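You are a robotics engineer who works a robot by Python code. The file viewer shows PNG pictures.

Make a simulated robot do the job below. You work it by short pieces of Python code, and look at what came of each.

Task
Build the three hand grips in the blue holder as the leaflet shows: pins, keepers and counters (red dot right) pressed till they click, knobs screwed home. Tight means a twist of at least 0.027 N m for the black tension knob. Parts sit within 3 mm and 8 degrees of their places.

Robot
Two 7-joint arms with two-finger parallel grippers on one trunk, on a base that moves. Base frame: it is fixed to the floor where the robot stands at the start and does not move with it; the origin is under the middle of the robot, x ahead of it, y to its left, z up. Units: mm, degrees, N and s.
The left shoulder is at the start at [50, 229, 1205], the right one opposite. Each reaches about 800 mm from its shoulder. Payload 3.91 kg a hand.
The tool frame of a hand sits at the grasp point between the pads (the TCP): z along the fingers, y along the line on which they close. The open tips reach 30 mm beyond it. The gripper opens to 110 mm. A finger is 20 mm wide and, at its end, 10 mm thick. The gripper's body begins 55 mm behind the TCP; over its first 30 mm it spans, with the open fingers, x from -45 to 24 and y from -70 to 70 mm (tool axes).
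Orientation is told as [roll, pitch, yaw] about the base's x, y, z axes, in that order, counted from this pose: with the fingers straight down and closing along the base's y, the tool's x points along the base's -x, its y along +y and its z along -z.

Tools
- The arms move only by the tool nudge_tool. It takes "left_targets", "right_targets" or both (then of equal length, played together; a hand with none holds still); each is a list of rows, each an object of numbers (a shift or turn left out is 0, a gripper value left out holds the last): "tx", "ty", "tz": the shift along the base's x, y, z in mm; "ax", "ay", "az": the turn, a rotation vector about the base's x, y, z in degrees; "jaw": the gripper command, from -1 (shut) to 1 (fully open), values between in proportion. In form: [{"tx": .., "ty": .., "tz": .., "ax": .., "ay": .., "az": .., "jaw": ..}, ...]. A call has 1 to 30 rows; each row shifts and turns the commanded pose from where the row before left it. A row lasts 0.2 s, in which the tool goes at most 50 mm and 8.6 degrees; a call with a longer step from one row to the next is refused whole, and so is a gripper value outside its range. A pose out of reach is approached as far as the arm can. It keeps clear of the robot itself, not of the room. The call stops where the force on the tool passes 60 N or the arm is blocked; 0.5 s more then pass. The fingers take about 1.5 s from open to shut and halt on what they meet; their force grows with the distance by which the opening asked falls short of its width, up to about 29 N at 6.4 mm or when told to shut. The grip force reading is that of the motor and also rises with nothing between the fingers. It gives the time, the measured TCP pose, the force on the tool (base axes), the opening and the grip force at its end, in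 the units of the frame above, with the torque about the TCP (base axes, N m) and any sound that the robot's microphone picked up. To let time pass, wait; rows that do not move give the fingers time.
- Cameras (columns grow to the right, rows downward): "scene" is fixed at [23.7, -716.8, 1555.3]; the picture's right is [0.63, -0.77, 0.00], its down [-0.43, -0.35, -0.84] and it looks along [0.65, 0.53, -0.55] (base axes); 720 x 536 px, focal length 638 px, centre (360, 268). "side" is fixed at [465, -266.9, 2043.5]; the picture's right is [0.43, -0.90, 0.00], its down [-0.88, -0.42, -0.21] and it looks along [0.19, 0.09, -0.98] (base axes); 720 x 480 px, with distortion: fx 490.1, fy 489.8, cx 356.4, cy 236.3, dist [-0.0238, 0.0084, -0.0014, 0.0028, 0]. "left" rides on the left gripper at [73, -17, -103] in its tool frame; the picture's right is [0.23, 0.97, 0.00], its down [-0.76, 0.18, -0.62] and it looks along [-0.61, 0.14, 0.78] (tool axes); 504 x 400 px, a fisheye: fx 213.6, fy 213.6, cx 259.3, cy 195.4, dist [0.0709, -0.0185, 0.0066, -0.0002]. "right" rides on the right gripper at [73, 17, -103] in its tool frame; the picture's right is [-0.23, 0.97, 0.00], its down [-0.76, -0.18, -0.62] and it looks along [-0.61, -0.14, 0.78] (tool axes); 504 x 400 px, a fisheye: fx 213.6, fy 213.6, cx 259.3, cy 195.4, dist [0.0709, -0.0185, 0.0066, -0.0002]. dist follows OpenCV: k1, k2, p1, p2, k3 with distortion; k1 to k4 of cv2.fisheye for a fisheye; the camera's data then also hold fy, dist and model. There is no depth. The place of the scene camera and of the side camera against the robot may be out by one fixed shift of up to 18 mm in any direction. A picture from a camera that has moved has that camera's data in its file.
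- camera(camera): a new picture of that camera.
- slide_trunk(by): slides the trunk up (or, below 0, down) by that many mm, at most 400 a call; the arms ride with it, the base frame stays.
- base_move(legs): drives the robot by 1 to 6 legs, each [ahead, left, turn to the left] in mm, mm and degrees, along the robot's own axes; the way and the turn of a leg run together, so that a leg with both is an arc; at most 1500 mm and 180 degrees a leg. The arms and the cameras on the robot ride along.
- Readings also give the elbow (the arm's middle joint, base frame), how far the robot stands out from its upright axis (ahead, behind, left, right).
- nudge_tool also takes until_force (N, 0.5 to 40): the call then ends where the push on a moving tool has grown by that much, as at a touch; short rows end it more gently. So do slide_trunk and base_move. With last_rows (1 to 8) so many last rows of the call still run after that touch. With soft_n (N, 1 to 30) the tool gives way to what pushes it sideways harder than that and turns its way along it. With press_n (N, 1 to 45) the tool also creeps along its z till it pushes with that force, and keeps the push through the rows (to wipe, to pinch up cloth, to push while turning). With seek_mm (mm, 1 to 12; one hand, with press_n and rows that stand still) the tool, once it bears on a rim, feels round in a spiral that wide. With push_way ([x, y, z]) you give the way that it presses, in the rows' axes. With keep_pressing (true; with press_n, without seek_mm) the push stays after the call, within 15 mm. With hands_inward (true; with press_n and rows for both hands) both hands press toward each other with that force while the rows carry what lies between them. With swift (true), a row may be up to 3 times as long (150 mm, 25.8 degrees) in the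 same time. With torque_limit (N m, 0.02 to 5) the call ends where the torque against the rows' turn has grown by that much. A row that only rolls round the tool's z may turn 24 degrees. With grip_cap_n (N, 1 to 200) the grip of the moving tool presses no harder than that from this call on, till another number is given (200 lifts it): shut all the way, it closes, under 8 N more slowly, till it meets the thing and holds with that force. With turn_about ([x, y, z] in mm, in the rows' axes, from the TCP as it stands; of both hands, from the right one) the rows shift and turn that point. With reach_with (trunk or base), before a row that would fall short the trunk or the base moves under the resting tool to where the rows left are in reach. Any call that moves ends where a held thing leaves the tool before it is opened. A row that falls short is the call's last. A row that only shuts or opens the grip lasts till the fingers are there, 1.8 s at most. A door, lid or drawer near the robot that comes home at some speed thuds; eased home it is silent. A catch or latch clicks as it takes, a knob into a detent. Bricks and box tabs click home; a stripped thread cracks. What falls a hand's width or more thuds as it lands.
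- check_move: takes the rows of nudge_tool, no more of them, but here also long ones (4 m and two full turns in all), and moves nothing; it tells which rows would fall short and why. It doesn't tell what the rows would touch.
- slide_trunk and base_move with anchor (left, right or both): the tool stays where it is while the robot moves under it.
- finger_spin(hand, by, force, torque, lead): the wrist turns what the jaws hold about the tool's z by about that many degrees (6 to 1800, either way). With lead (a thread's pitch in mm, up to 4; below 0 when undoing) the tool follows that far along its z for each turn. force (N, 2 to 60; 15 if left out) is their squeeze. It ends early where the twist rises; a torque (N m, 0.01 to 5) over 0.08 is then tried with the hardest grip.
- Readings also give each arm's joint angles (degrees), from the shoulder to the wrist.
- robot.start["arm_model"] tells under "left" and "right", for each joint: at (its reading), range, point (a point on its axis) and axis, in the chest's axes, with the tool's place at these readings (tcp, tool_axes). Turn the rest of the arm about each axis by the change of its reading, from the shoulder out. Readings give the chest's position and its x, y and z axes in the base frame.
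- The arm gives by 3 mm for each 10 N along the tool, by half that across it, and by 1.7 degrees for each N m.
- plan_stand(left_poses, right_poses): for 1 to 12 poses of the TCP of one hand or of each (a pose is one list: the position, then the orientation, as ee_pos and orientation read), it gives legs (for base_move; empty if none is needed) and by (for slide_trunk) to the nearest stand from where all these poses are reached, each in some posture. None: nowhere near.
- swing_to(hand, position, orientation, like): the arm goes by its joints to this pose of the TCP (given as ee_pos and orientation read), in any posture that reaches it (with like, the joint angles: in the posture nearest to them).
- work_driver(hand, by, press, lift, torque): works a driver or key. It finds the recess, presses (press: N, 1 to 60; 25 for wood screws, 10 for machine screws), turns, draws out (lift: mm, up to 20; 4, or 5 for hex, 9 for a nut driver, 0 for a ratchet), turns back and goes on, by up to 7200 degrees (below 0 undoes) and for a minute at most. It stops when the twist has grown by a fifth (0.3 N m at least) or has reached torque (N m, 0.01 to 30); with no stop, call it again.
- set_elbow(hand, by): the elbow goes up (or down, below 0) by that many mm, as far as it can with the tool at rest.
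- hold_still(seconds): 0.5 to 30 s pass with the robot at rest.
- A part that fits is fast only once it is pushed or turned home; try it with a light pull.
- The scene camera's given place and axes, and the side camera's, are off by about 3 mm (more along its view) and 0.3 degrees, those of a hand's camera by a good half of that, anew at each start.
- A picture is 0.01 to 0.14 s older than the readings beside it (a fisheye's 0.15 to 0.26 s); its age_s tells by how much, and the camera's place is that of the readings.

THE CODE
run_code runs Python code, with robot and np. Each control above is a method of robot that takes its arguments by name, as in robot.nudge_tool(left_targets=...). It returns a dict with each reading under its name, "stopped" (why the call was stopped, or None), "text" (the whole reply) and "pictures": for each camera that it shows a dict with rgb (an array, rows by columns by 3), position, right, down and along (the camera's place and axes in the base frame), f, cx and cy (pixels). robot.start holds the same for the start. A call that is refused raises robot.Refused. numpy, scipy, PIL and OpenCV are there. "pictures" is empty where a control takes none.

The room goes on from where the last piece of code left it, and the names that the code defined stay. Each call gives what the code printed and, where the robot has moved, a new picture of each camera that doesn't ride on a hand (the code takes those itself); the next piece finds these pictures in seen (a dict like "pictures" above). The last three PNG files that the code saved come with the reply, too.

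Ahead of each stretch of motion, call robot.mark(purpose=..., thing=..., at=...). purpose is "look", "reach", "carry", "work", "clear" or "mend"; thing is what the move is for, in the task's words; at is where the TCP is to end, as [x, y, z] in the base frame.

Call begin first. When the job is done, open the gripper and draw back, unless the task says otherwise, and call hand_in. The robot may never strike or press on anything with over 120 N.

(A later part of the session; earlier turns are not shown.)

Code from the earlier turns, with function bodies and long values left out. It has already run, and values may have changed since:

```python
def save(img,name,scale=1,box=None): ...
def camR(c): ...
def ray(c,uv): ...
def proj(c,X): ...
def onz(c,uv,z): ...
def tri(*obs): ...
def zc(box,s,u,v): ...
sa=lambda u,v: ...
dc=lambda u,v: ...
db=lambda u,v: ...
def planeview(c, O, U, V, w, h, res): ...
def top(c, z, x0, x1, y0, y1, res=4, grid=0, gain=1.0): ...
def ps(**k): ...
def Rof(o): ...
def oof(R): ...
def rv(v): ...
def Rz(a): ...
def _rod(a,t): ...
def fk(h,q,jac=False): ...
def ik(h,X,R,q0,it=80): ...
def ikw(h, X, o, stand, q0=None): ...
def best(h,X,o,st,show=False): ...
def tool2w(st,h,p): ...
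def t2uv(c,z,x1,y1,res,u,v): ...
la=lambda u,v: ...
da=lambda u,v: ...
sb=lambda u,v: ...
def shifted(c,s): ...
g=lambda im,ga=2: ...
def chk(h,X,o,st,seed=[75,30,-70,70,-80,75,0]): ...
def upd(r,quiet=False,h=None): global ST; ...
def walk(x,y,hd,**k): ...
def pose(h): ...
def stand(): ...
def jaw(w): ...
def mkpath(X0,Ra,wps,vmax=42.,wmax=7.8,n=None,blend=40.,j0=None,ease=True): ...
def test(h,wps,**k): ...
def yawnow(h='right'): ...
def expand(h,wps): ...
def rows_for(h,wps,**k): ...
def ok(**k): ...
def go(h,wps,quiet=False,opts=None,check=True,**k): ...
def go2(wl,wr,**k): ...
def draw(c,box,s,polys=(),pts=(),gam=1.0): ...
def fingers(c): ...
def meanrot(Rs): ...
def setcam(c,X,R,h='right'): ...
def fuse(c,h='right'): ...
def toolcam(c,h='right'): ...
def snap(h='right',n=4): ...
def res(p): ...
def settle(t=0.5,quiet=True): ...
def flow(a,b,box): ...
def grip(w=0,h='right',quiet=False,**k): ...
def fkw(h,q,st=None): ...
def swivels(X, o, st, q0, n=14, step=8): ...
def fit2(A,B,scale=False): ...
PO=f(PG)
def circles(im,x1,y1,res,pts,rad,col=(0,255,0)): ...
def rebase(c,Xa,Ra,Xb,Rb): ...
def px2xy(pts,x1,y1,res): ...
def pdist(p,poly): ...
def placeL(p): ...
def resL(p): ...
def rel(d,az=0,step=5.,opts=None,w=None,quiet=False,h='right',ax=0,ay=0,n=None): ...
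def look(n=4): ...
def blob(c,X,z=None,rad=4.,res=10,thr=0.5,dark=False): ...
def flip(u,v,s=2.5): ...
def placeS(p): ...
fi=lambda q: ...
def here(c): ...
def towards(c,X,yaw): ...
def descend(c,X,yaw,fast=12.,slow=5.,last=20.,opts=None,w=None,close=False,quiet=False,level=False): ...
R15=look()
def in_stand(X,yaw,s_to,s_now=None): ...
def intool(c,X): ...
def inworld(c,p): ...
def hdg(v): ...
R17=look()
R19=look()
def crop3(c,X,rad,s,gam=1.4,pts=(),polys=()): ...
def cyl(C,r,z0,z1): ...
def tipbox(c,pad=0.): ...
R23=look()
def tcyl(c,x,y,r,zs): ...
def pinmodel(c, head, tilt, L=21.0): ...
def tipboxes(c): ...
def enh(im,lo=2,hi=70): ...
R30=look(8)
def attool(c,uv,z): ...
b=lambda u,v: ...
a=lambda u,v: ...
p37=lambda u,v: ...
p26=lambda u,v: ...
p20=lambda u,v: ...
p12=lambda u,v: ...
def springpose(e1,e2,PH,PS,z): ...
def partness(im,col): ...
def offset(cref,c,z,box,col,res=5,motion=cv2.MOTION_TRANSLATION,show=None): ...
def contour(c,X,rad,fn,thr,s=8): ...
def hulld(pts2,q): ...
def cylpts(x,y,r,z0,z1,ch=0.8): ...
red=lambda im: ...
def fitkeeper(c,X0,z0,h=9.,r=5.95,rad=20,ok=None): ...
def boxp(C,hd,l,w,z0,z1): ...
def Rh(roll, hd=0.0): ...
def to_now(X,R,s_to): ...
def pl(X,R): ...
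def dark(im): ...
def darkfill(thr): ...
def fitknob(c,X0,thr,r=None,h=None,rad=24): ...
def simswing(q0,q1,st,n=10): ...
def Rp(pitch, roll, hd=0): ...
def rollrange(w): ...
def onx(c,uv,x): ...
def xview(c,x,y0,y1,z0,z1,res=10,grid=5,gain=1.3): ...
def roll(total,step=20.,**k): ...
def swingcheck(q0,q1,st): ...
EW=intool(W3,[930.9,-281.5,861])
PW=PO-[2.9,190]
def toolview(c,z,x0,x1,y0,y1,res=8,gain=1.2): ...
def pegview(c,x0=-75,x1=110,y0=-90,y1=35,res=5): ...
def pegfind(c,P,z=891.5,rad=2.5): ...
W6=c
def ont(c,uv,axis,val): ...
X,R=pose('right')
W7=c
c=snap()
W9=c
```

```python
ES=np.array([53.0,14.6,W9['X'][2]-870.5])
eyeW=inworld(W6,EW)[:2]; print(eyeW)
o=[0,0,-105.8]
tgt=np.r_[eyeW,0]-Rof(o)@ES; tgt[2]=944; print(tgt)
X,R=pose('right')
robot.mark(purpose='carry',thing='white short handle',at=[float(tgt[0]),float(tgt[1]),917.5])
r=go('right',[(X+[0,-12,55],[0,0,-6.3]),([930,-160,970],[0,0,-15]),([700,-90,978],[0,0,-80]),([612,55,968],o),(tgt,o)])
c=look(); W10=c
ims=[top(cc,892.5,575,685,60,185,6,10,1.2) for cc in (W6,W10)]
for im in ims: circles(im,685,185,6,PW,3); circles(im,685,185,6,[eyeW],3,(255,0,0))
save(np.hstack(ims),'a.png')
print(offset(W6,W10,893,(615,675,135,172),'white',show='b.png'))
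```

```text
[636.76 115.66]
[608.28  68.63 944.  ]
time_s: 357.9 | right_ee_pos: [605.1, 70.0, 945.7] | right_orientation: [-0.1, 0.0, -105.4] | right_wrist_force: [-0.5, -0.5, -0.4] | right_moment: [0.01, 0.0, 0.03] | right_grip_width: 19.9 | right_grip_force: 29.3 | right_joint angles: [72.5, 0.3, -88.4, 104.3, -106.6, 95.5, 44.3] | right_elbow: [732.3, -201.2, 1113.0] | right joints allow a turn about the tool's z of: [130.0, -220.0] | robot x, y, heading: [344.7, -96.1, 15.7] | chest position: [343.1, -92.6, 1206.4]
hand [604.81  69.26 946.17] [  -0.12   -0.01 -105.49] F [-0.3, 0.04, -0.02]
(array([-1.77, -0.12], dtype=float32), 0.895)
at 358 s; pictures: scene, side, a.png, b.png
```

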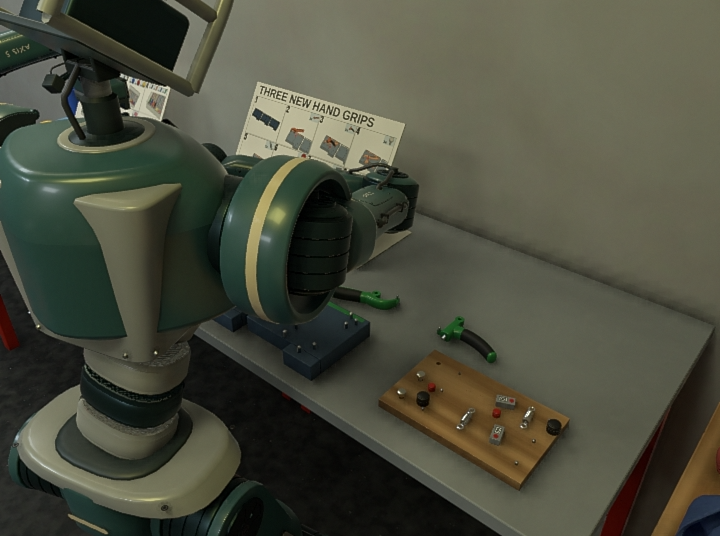

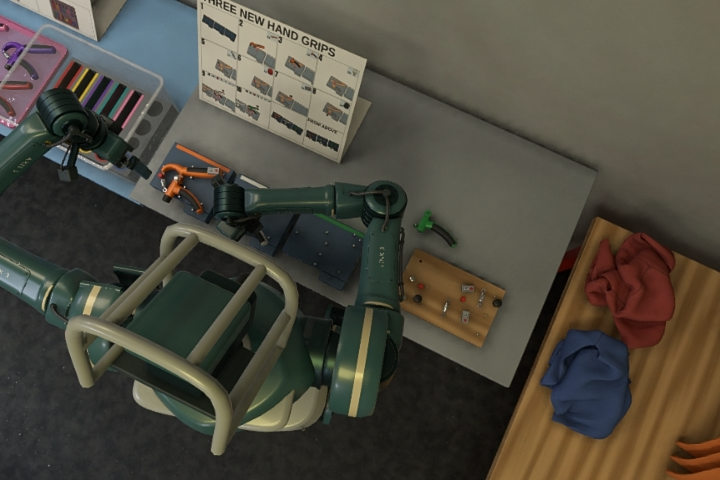

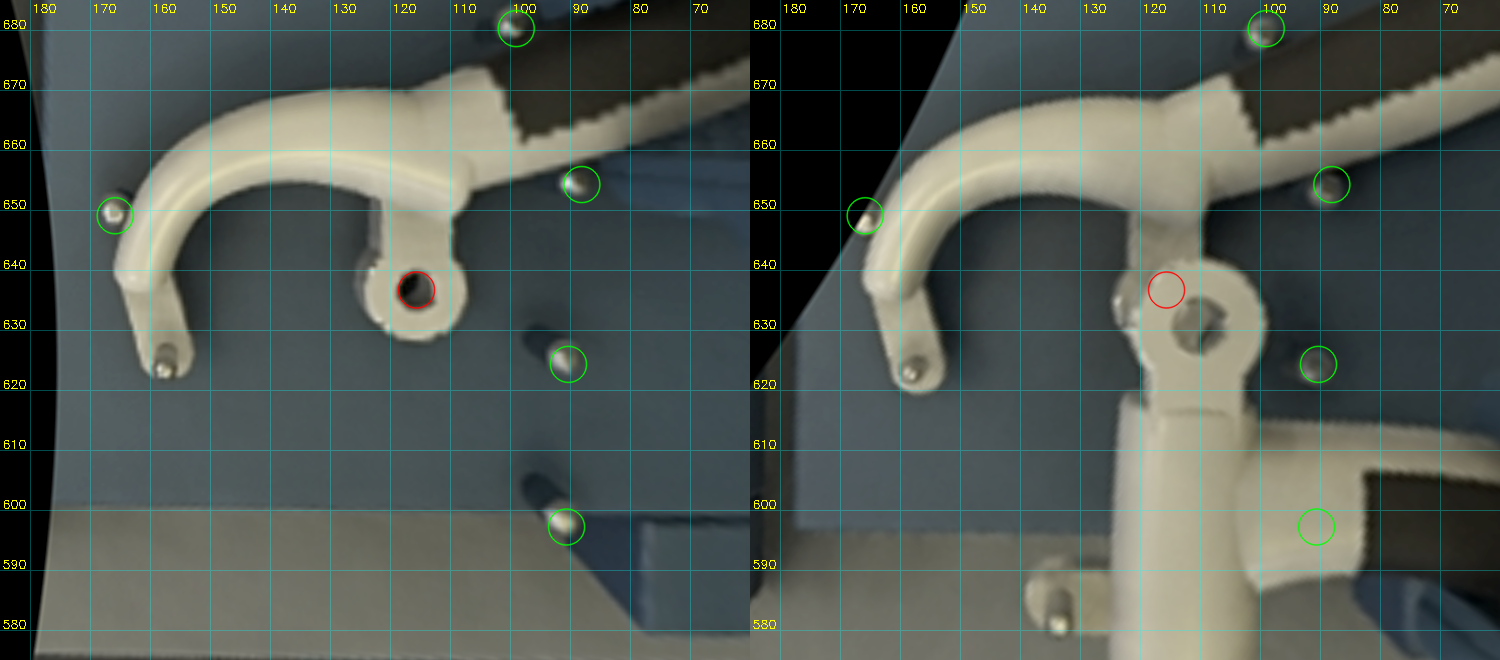

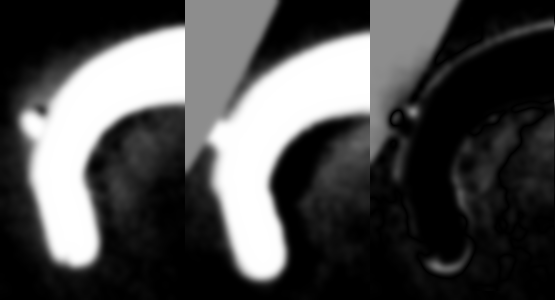

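```python
tgt=np.array([634.8,115.8,0])-Rof([0,0,-105.8])@ES; tgt[2]=929.5
r=descend(W10,tgt,-105.8,fast=5,slow=3,last=6)
c=look(); W11=c
def pv2(c): return toolview(c,c['X'][2]-892,-50,110,-45,65,5.5)
save(np.hstack([pv2(R19),pv2(W11)]),'a.png')
d,cc_=offset(W6,W11,893,(618,672,135,160),'white',show='b.png'); print(d,cc_,'lower eye',eyeW+d,'upper eye',inworld(W11,ES))
for i in (1,2,6): print(i+1,intool(R19,pegfind(R19,PO[i]))[:2],intool(W11,pegfind(W11,PW[i]))[:2])
```

```text
time_s: 359.8 | right_ee_pos: [609.5, 70.3, 929.6] | right_orientation: [-0.1, 0.0, -105.9] | right_wrist_force: [0.0, 0.7, 0.0] | right_moment: [-0.03, -0.03, 0.0] | right_grip_width: 19.9 | right_grip_force: 29.2 | right_joint angles: [71.1, 0.8, -90.2, 103.2, -108.4, 93.7, 43.7] | right_elbow: [731.4, -204.5, 1103.8] | right joints allow a turn about the tool's z of: [140.0, -220.0] | robot x, y, heading: [344.7, -96.0, 15.7] | chest position: [343.1, -92.5, 1206.3]
hand [608.54  69.58 928.68] [  -0.19   -0.   -105.94] F [-0.1, 0.06, -0.42]
[-1.11  0.74] 0.96 lower eye [635.65 116.39] upper eye [637.09 116.55 913.78]
2 [49.59 62.56] [49.58 59.87]
3 [32.65 39.98] [32.23 37.49]
7 [26.61 11.09] [25.94  8.84]
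at 360 s; pictures: scene, side, a.png, b.png
```

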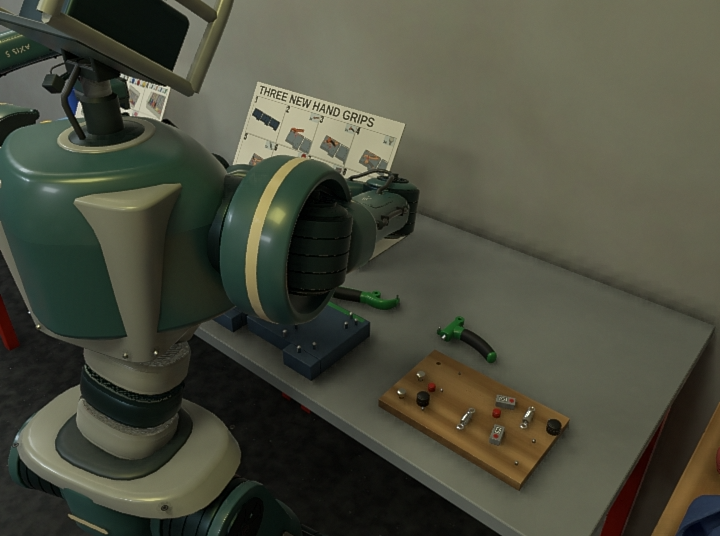

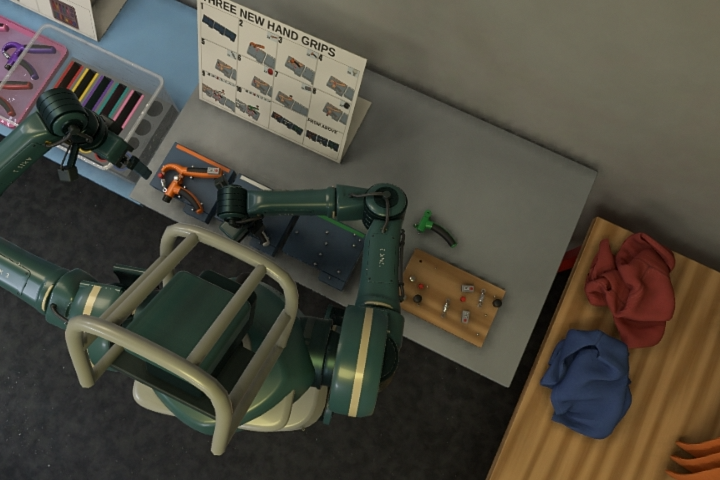

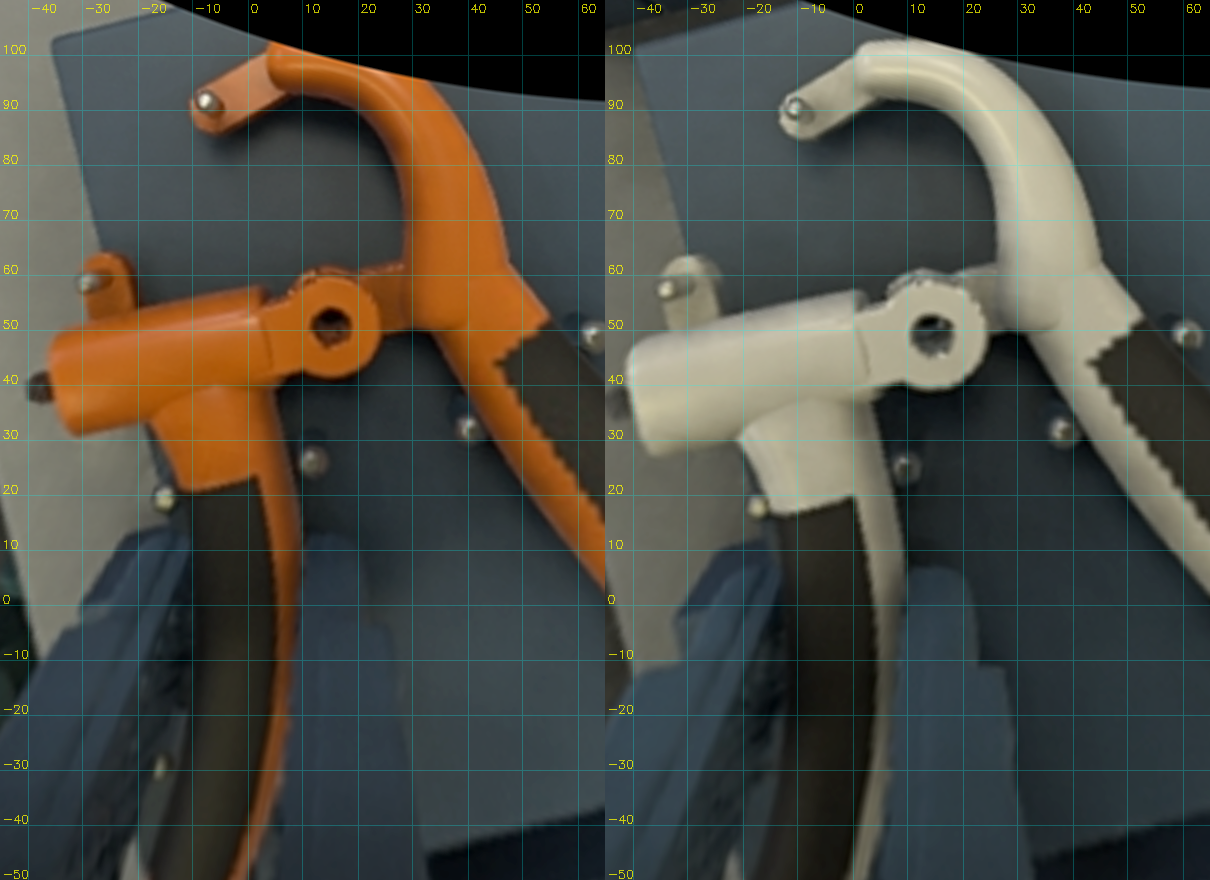

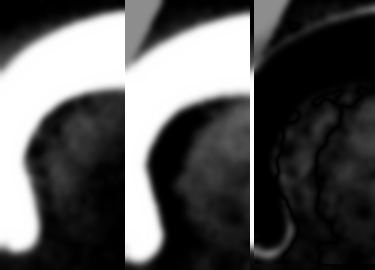

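```python
rows=[dict(tx=-1.6,ty=-0.2,tz=-0.5),dict(tz=-1.0)]+[dict(tz=-2.0) for i in range(6)]
r=upd(robot.nudge_tool(right_targets=rows,until_force=3),h='right')
c=look(); W12=c
save(np.hstack([pv2(R19),pv2(W12)]),'a.png')
d,cc_=offset(W6,W12,893,(618,672,135,160),'white'); print(d,cc_,'lower eye',eyeW+d,'upper eye',inworld(W12,ES))
im=np.hstack([crop3(cc,inworld(cc,[53,15,cc['X'][2]-900]),20,14,gam=1.3)[0] for cc in (R19,W12)]); save(im,'b.png')
```

```text
time_s: 362.5 | right_ee_pos: [607.2, 68.4, 918.4] | right_orientation: [-0.1, 0.0, -105.8] | right_wrist_force: [-1.3, 0.2, 0.2] | right_moment: [-0.03, 0.02, 0.02] | right_grip_width: 19.9 | right_grip_force: 29.4 | right_joint angles: [70.2, 0.9, -91.4, 102.8, -109.6, 92.6, 43.4] | right_elbow: [731.7, -206.3, 1100.0] | right joints allow a turn about the tool's z of: [140.0, -220.0] | robot x, y, heading: [344.8, -96.0, 15.7] | chest position: [343.0, -92.6, 1206.3] | stopped in row 8 (right hand): the force on the tool changed by as much as was asked; the commanded pose now lies on the row's line, as far along as the tool got
hand [607.54  68.56 918.44] [  -0.17   -0.03 -105.96] F [-0.83, 0.2, 0.49]
[-0.85  0.26] 0.932 lower eye [635.91 115.91] upper eye [636.1  115.51 903.53]
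at 363 s; pictures: scene, side, a.png, b.png
```

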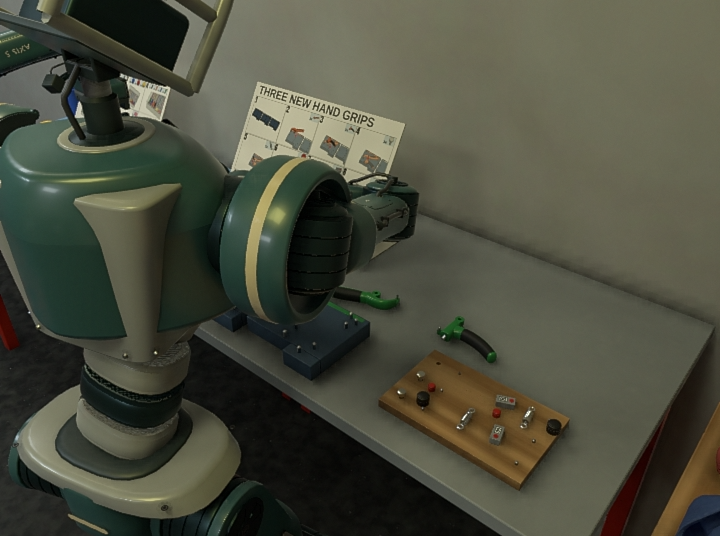

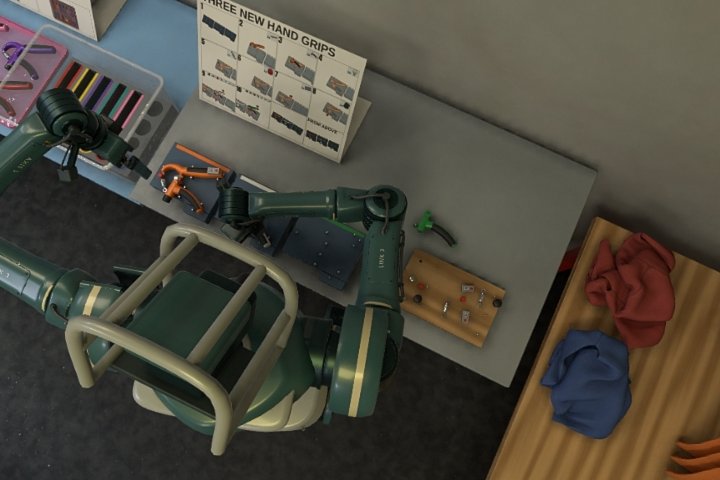

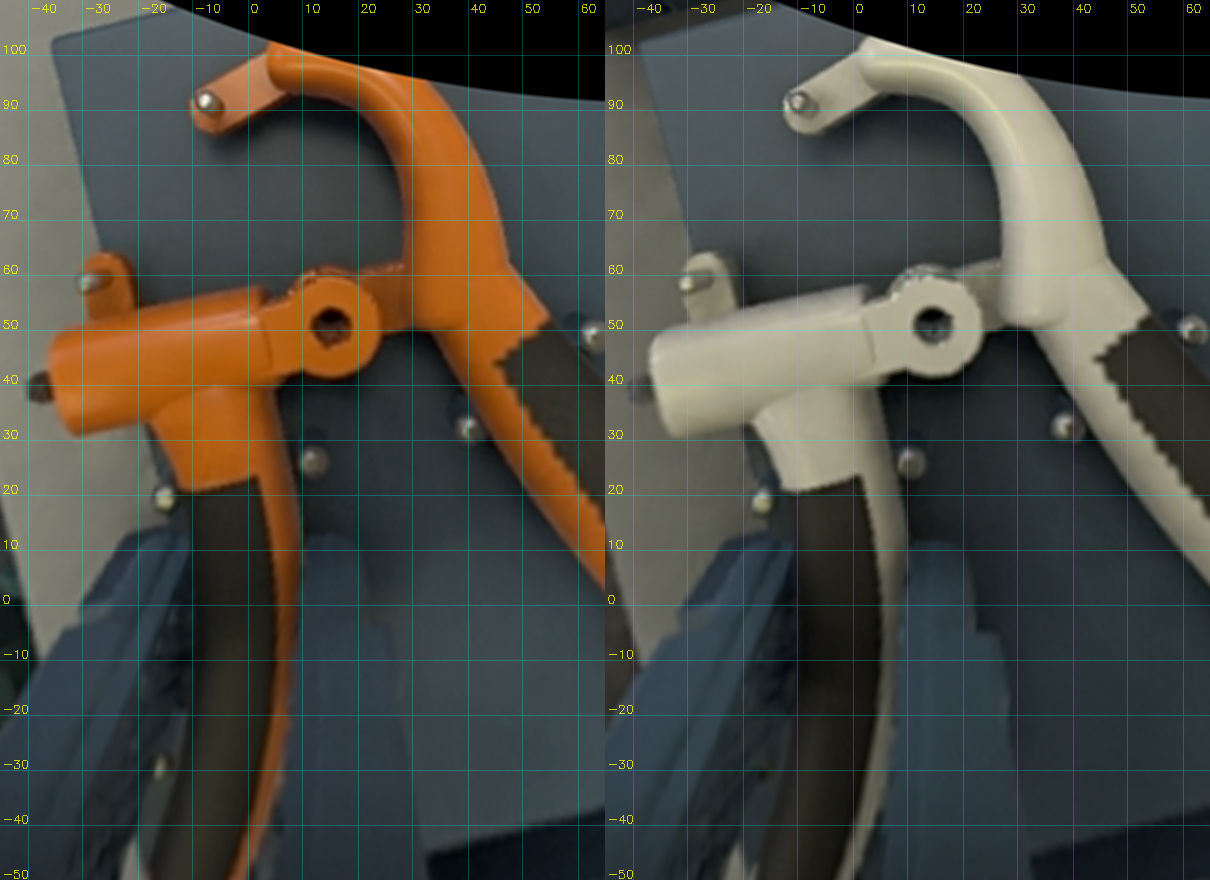

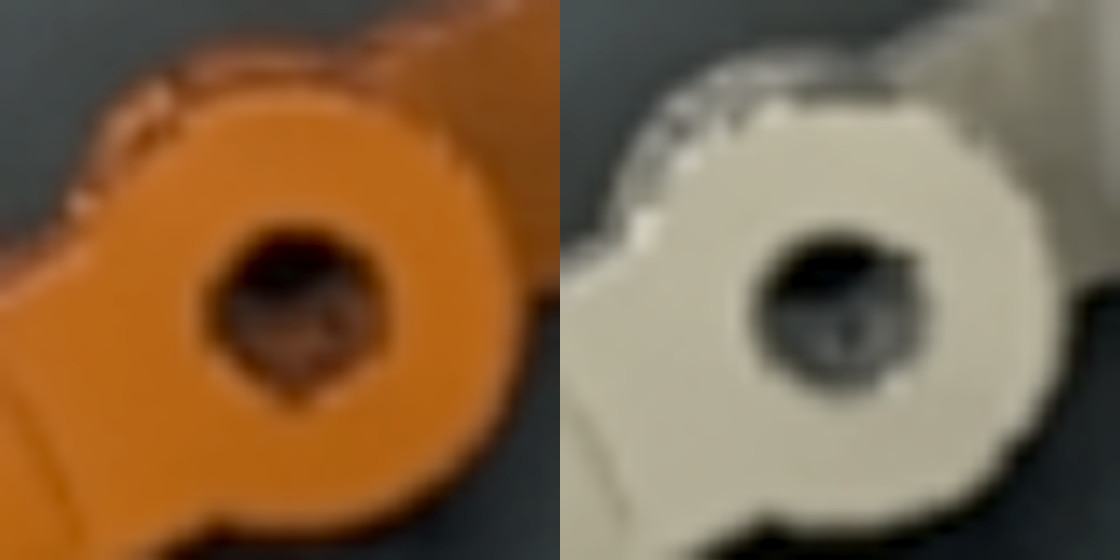

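```python
X,R=pose('right')
robot.mark(purpose='clear',thing='white short handle',at=[float(X[0]),float(X[1]),975.])
r=upd(robot.nudge_tool(right_targets=[{'jaw':jaw(29)},{'tz':5.},{'tz':15.},{'tz':25.},{'tz':12.}]),h='right',quiet=True)
W13=look()
robot.mark(purpose='reach',thing='pin',at=[615.,-324.,902.])
r=walk(180,25,0)
X,R=pose('right')
r=go('right',[([600,-280,975],[0,0,-92],22),([615,-324,935],[0,0,-90],22)])
c=look(); P1c=c
im,o_=crop3(c,[615,-324,874],40,10,polys=tipboxes(c)+cyl([615,-324],6,871,877.3),gam=1.3); save(im,'a.png')
save(top(W13,902.4,580,680,60,180,7,10,1.2),'b.png')
```

```text
hand [606.13  67.38 973.43] [  -0.12   -0.02 -105.88] F [0.09, 0.66, 0.27]
time_s: 367.4 | left_ee_pos: [537.3, 365.1, 1130.6] | left_orientation: [-0.2, 0.0, -21.3] | left_wrist_force: [-0.3, -0.4, -0.6] | left_moment: [0.02, -0.02, 0.0] | left_grip_width: 110.2 | left_grip_force: 0.0 | left_joint angles: [115.2, 75.6, -95.2, 118.9, -74.9, 103.6, -156.4] | left_elbow: [315.1, 556.4, 1246.5] | right_ee_pos: [478.1, 116.9, 973.3] | right_orientation: [-0.1, 0.0, -121.8] | right_wrist_force: [0.6, -0.4, -0.8] | right_moment: [-0.01, 0.0, -0.04] | right_grip_width: 29.7 | right_grip_force: 0.0 | right_joint angles: [74.9, 0.3, -85.7, 105.6, -103.5, 97.9, 45.5] | right_elbow: [530.3, -177.6, 1128.3] | robot x, y, heading: [179.9, 31.4, 0.0] | chest position: [180.2, 32.2, 1205.8]
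time_s: 370.6 | right_ee_pos: [614.0, -328.3, 937.4] | right_orientation: [0.1, -0.1, -90.2] | right_wrist_force: [0.5, -0.3, -0.2] | right_moment: [-0.02, 0.02, 0.01] | right_grip_width: 22.5 | right_grip_force: 0.0 | right_joint angles: [70.7, 68.3, -80.5, 102.4, -98.8, 83.4, -55.8] | right_elbow: [355.1, -479.0, 1167.7] | right joints allow a turn about the tool's z of: [230.0, -110.0] | robot x, y, heading: [179.6, 31.7, 0.0] | chest position: [180.2, 32.3, 1205.8]
hand [ 614.25 -328.06  938.14] [  0.04  -0.07 -90.3 ] F [0.42, -0.02, -0.03]
at 371 s; pictures: scene, side, a.png, b.png
```

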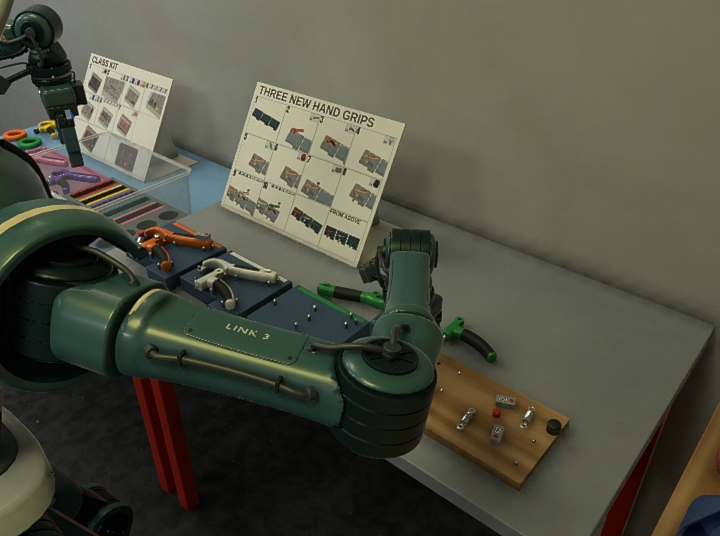

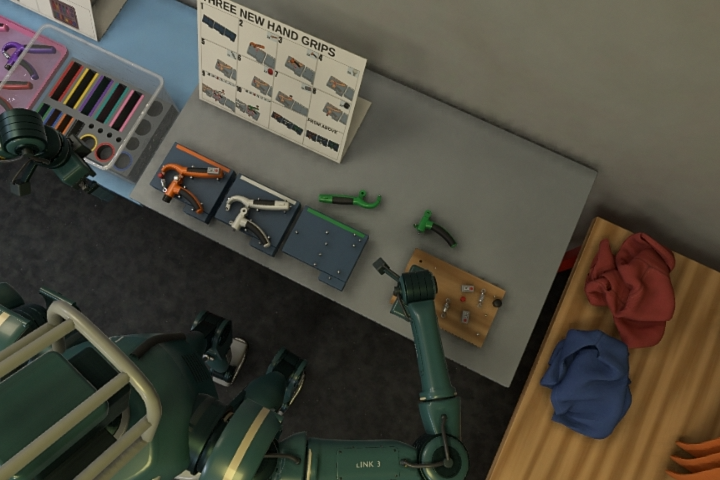

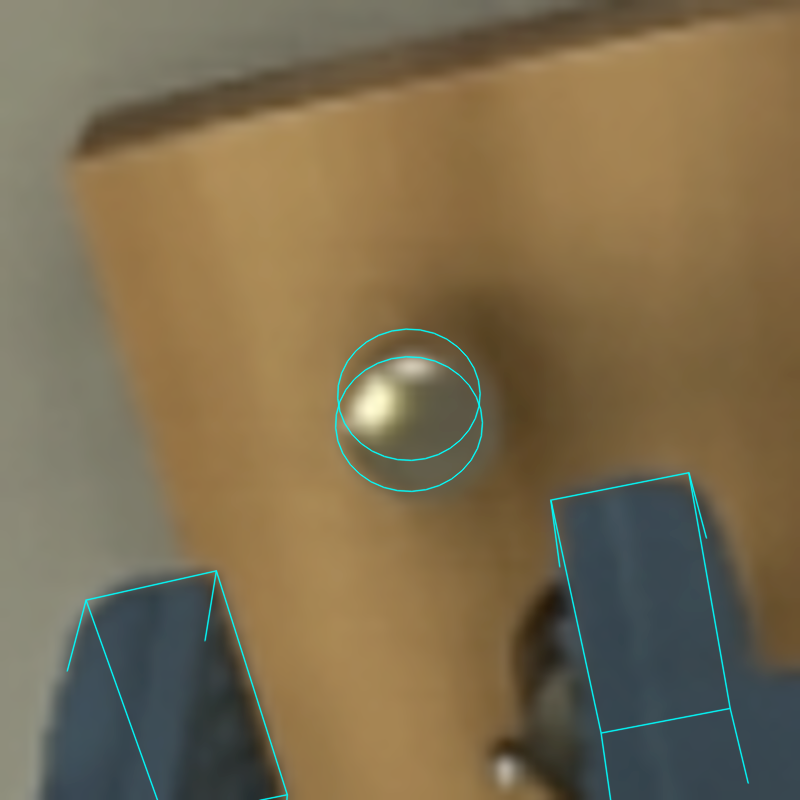

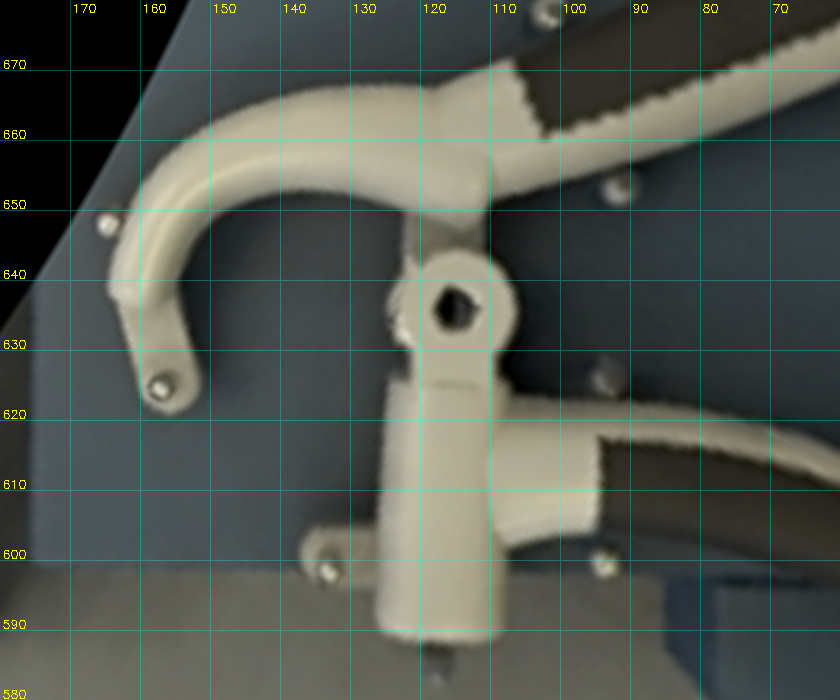

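```python
r=descend(P1c,[616.0,-324.8,902.0],-90,fast=8,slow=4,last=12,w=21,opts=dict(until_force=4))
c=look(); P2c=c
def held(c,z,pad=(0,-0.4),r=6,rad=32,s=12): 
    return crop3(c,inworld(c,[0,0,z]),rad,s,polys=tcyl(c,pad[0],pad[1],r,[z]),gam=1.3)[0]
save(np.hstack([held(R23,R23['X'][2]-877.3,rad=28),held(c,c['X'][2]-877.3,rad=28)]),'a.png')
```

```text
time_s: 373.1 | right_ee_pos: [618.3, -322.5, 898.4] | right_orientation: [0.0, -0.2, -89.9] | right_wrist_force: [-0.1, 1.4, -0.9] | right_moment: [0.02, 0.0, -0.01] | right_grip_width: 21.2 | right_grip_force: 0.1 | right_joint angles: [69.3, 66.0, -84.8, 100.0, -100.9, 78.0, -55.3] | right_elbow: [364.3, -472.1, 1156.4] | right joints allow a turn about the tool's z of: [230.0, -110.0] | robot x, y, heading: [179.6, 31.7, 0.0] | chest position: [181.2, 32.2, 1205.2]
hand [ 618.01 -322.72  898.47] [  0.02  -0.11 -89.86] F [-0.12, 0.06, 0.17]
at 374 s; pictures: scene, side, a.png
```

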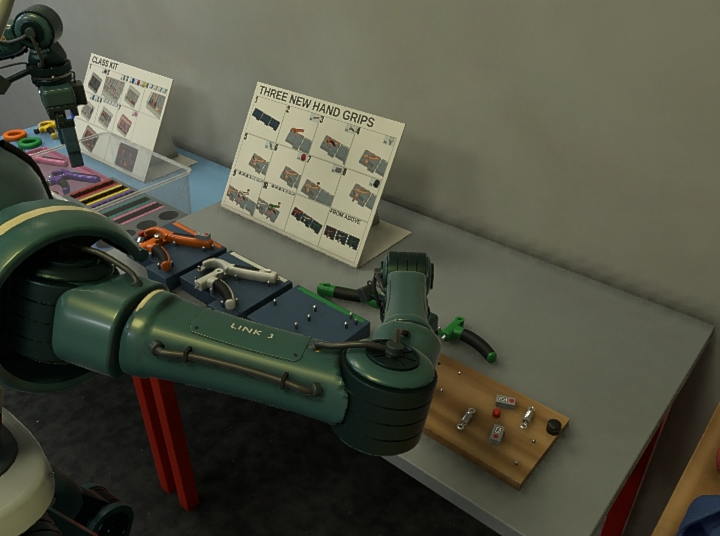

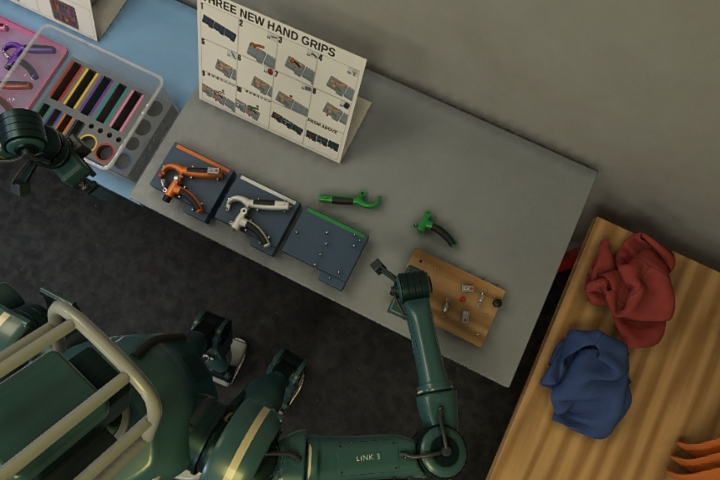

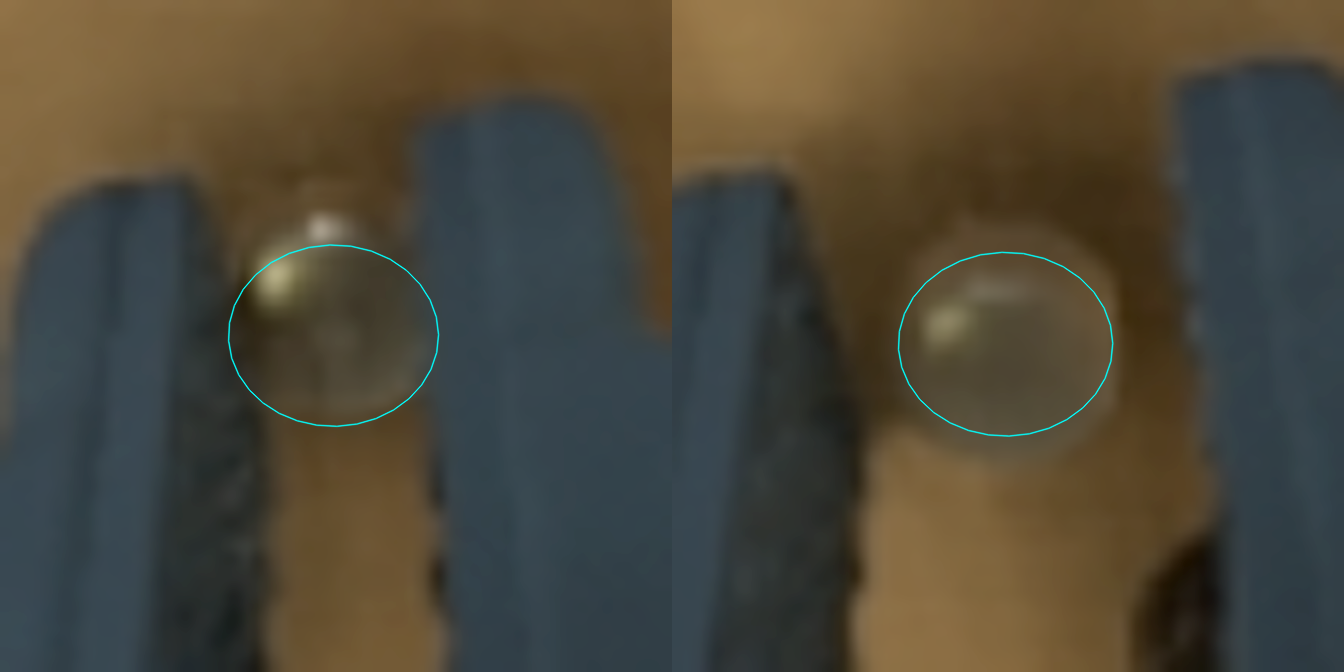

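```python
r=upd(robot.nudge_tool(right_targets=[{'tx':0.0,'ty':-1.6,'tz':3.2},{'tz':0.},{'jaw':-1.}]),h='right')
c=snap(); P3c=c; print(c['X'])
save(np.hstack([held(R23,R23['X'][2]-877.3,rad=28),held(c,c['X'][2]-877.3,rad=28)]),'a.png')
```

```text
time_s: 374.6 | right_ee_pos: [616.3, -323.9, 902.9] | right_orientation: [0.1, -0.1, -89.3] | right_wrist_force: [0.6, -0.2, 0.1] | right_mean force: [-0.2, -0.14, 0.43] | right_moment: [0.03, 0.0, 0.0] | right_grip_width: 10.9 | right_grip_force: 28.7 | right_joint angles: [69.6, 66.5, -84.6, 100.5, -100.7, 78.5, -55.9] | right_elbow: [364.4, -472.5, 1157.0] | right joints allow a turn about the tool's z of: [230.0, -110.0] | robot x, y, heading: [179.6, 31.7, 0.0] | chest position: [181.1, 32.2, 1205.2]
[ 616.72 -322.86  902.92]
at 375 s; pictures: scene, side, a.png
```

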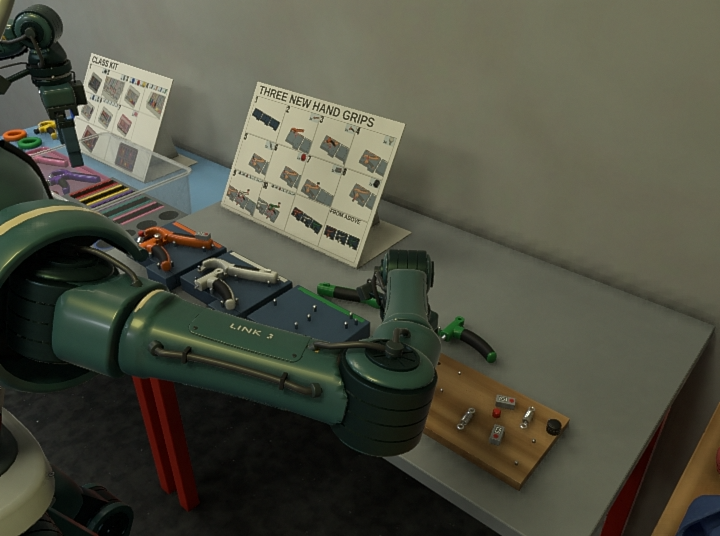

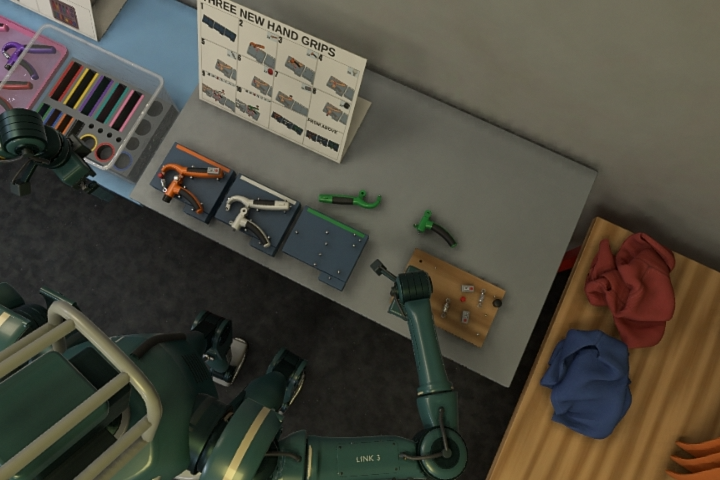

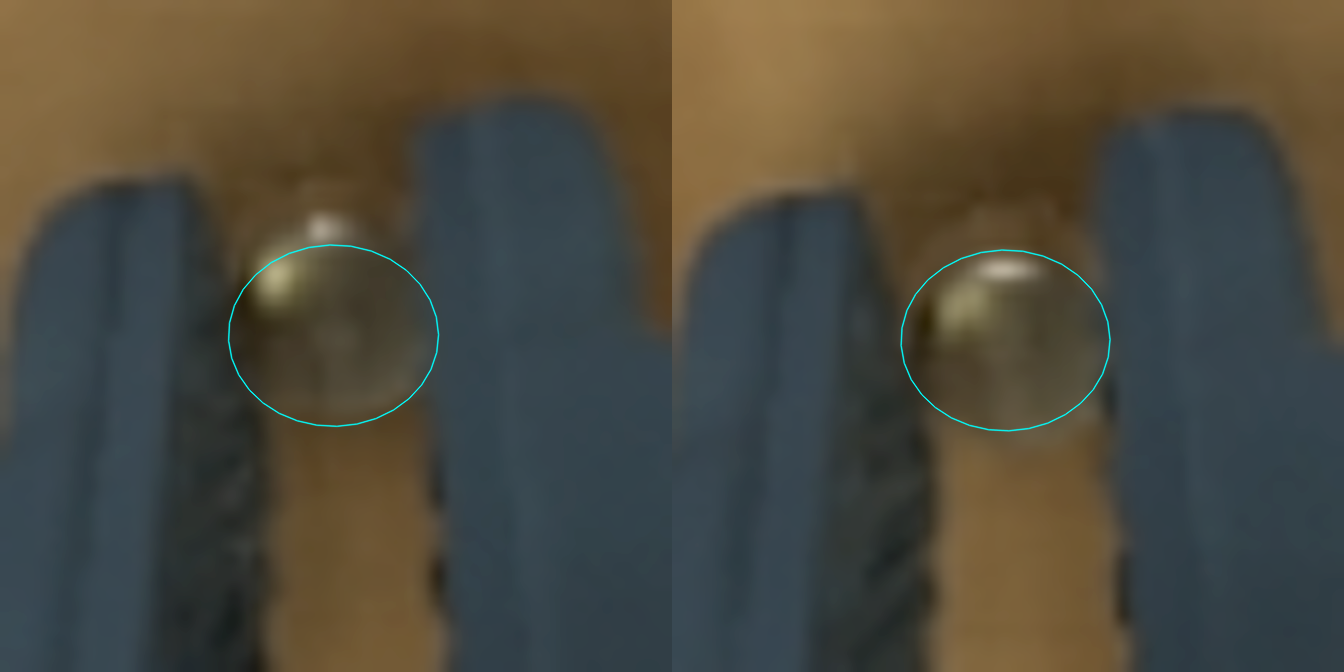

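```python
EYE=np.array([635.8,115.2,902.4])
tgt=np.array([636.2,116.2,964.])
robot.mark(purpose='carry',thing='pin',at=[636.2,116.2,940.])
r=upd(robot.nudge_tool(right_targets=[{'tz':3.},{'tz':4.},{'tz':5.},{'tz':8.}]),h='right',quiet=True)
X,R=pose('right')
r=go('right',[([X[0],X[1]+10,985],[0,0,-90]),([634,95,990],[0,0,-90]),(tgt,[0,0,-90])])
c=look(); P4c=c
save(np.hstack([crop3(cc,inworld(cc,[0,0,45]),28,12,gam=1.3,polys=tcyl(cc,xx,-0.4,3,[zt])+cyl(E_,3.2,902.4,902.4))[0] for cc,xx,zt,E_ in ((R30,0.7,48.5,[637.8,305.7]),(c,-1.0,49.4,EYE))]),'a.png')
```

```text
time_s: 379.0 | right_ee_pos: [635.7, 114.1, 963.4] | right_orientation: [-0.1, 0.2, -90.4] | right_wrist_force: [0.7, 0.3, 0.7] | right_moment: [-0.04, -0.01, -0.01] | right_grip_width: 10.8 | right_grip_force: 29.3 | right_joint angles: [79.0, -1.3, -85.2, 73.0, -101.7, 91.3, -15.8] | right_elbow: [532.8, -167.2, 1148.9] | right joints allow a turn about the tool's z of: [190.0, -150.0] | robot x, y, heading: [179.6, 31.7, 0.0] | chest position: [180.7, 33.1, 1208.6]
hand [635.78 113.26 963.69] [ -0.13   0.28 -90.4 ] F [0.07, 0.01, 0.17]
at 380 s; pictures: scene, side, a.png
```

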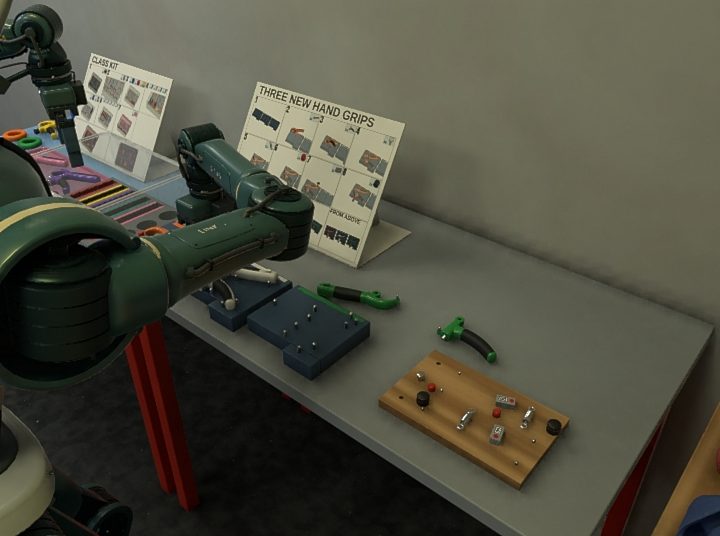

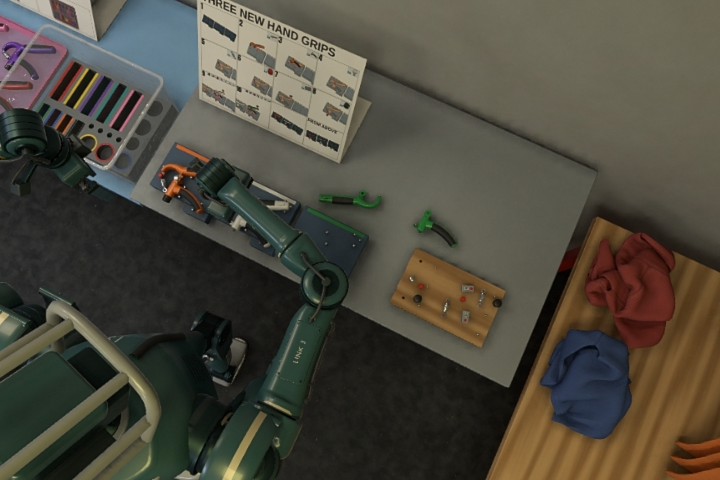

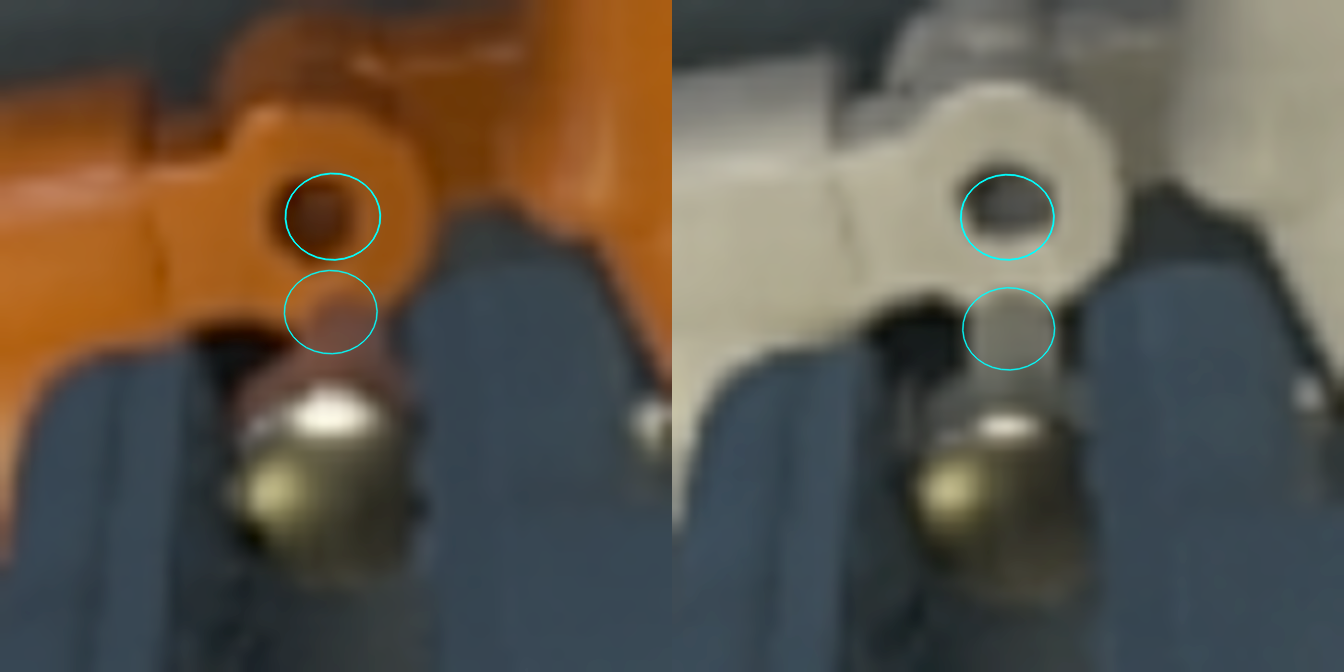

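```python
o_=crop3(P4c,inworld(P4c,[0,0,45]),28,12)[1]
H=onz(P4c,zc(o_,12,1003-672,199),902.4); PT=np.array([-1.3,-0.1,49.4]); T=inworld(P4c,PT); print(H,T)
d=H-T
r=upd(robot.nudge_tool(right_targets=[dict(tx=float(d[0]*0.5),ty=float(d[1]*0.45),tz=-2.),dict(tx=float(d[0]*0.5),ty=float(d[1]*0.4),tz=-3.),dict(tz=-2.),dict(tz=-1.)]),h='right')
c=look(); P5c=c
def pinview(c,H): return crop3(c,inworld(c,[0,0,45]),22,16,gam=1.3,polys=tcyl(c,PT[0],PT[1],3,[PT[2]])+cyl(H,8.3,902.4,902.4))
im,o_=pinview(c,H); save(np.hstack([pinview(P4c,H)[0],im]),'a.png'); print(inworld(c,PT))
```

```text
[635.86 116.58 902.4 ] [635.56 112.2  914.29]
time_s: 380.6 | right_ee_pos: [636.8, 117.4, 956.7] | right_orientation: [-0.1, 0.2, -90.4] | right_wrist_force: [0.1, -0.2, 0.1] | right_moment: [-0.01, 0.03, 0.0] | right_grip_width: 10.8 | right_grip_force: 28.8 | right_joint angles: [78.4, -2.2, -85.8, 71.8, -102.3, 90.6, -16.2] | right_elbow: [534.6, -163.4, 1147.9] | right joints allow a turn about the tool's z of: [190.0, -150.0] | robot x, y, heading: [179.6, 31.7, 0.0] | chest position: [180.7, 33.1, 1208.6]
hand [636.76 116.94 956.97] [ -0.18   0.25 -90.44] F [-0.33, 0.05, 0.13]
[636.5  115.86 907.56]
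at 381 s; pictures: scene, side, a.png
```

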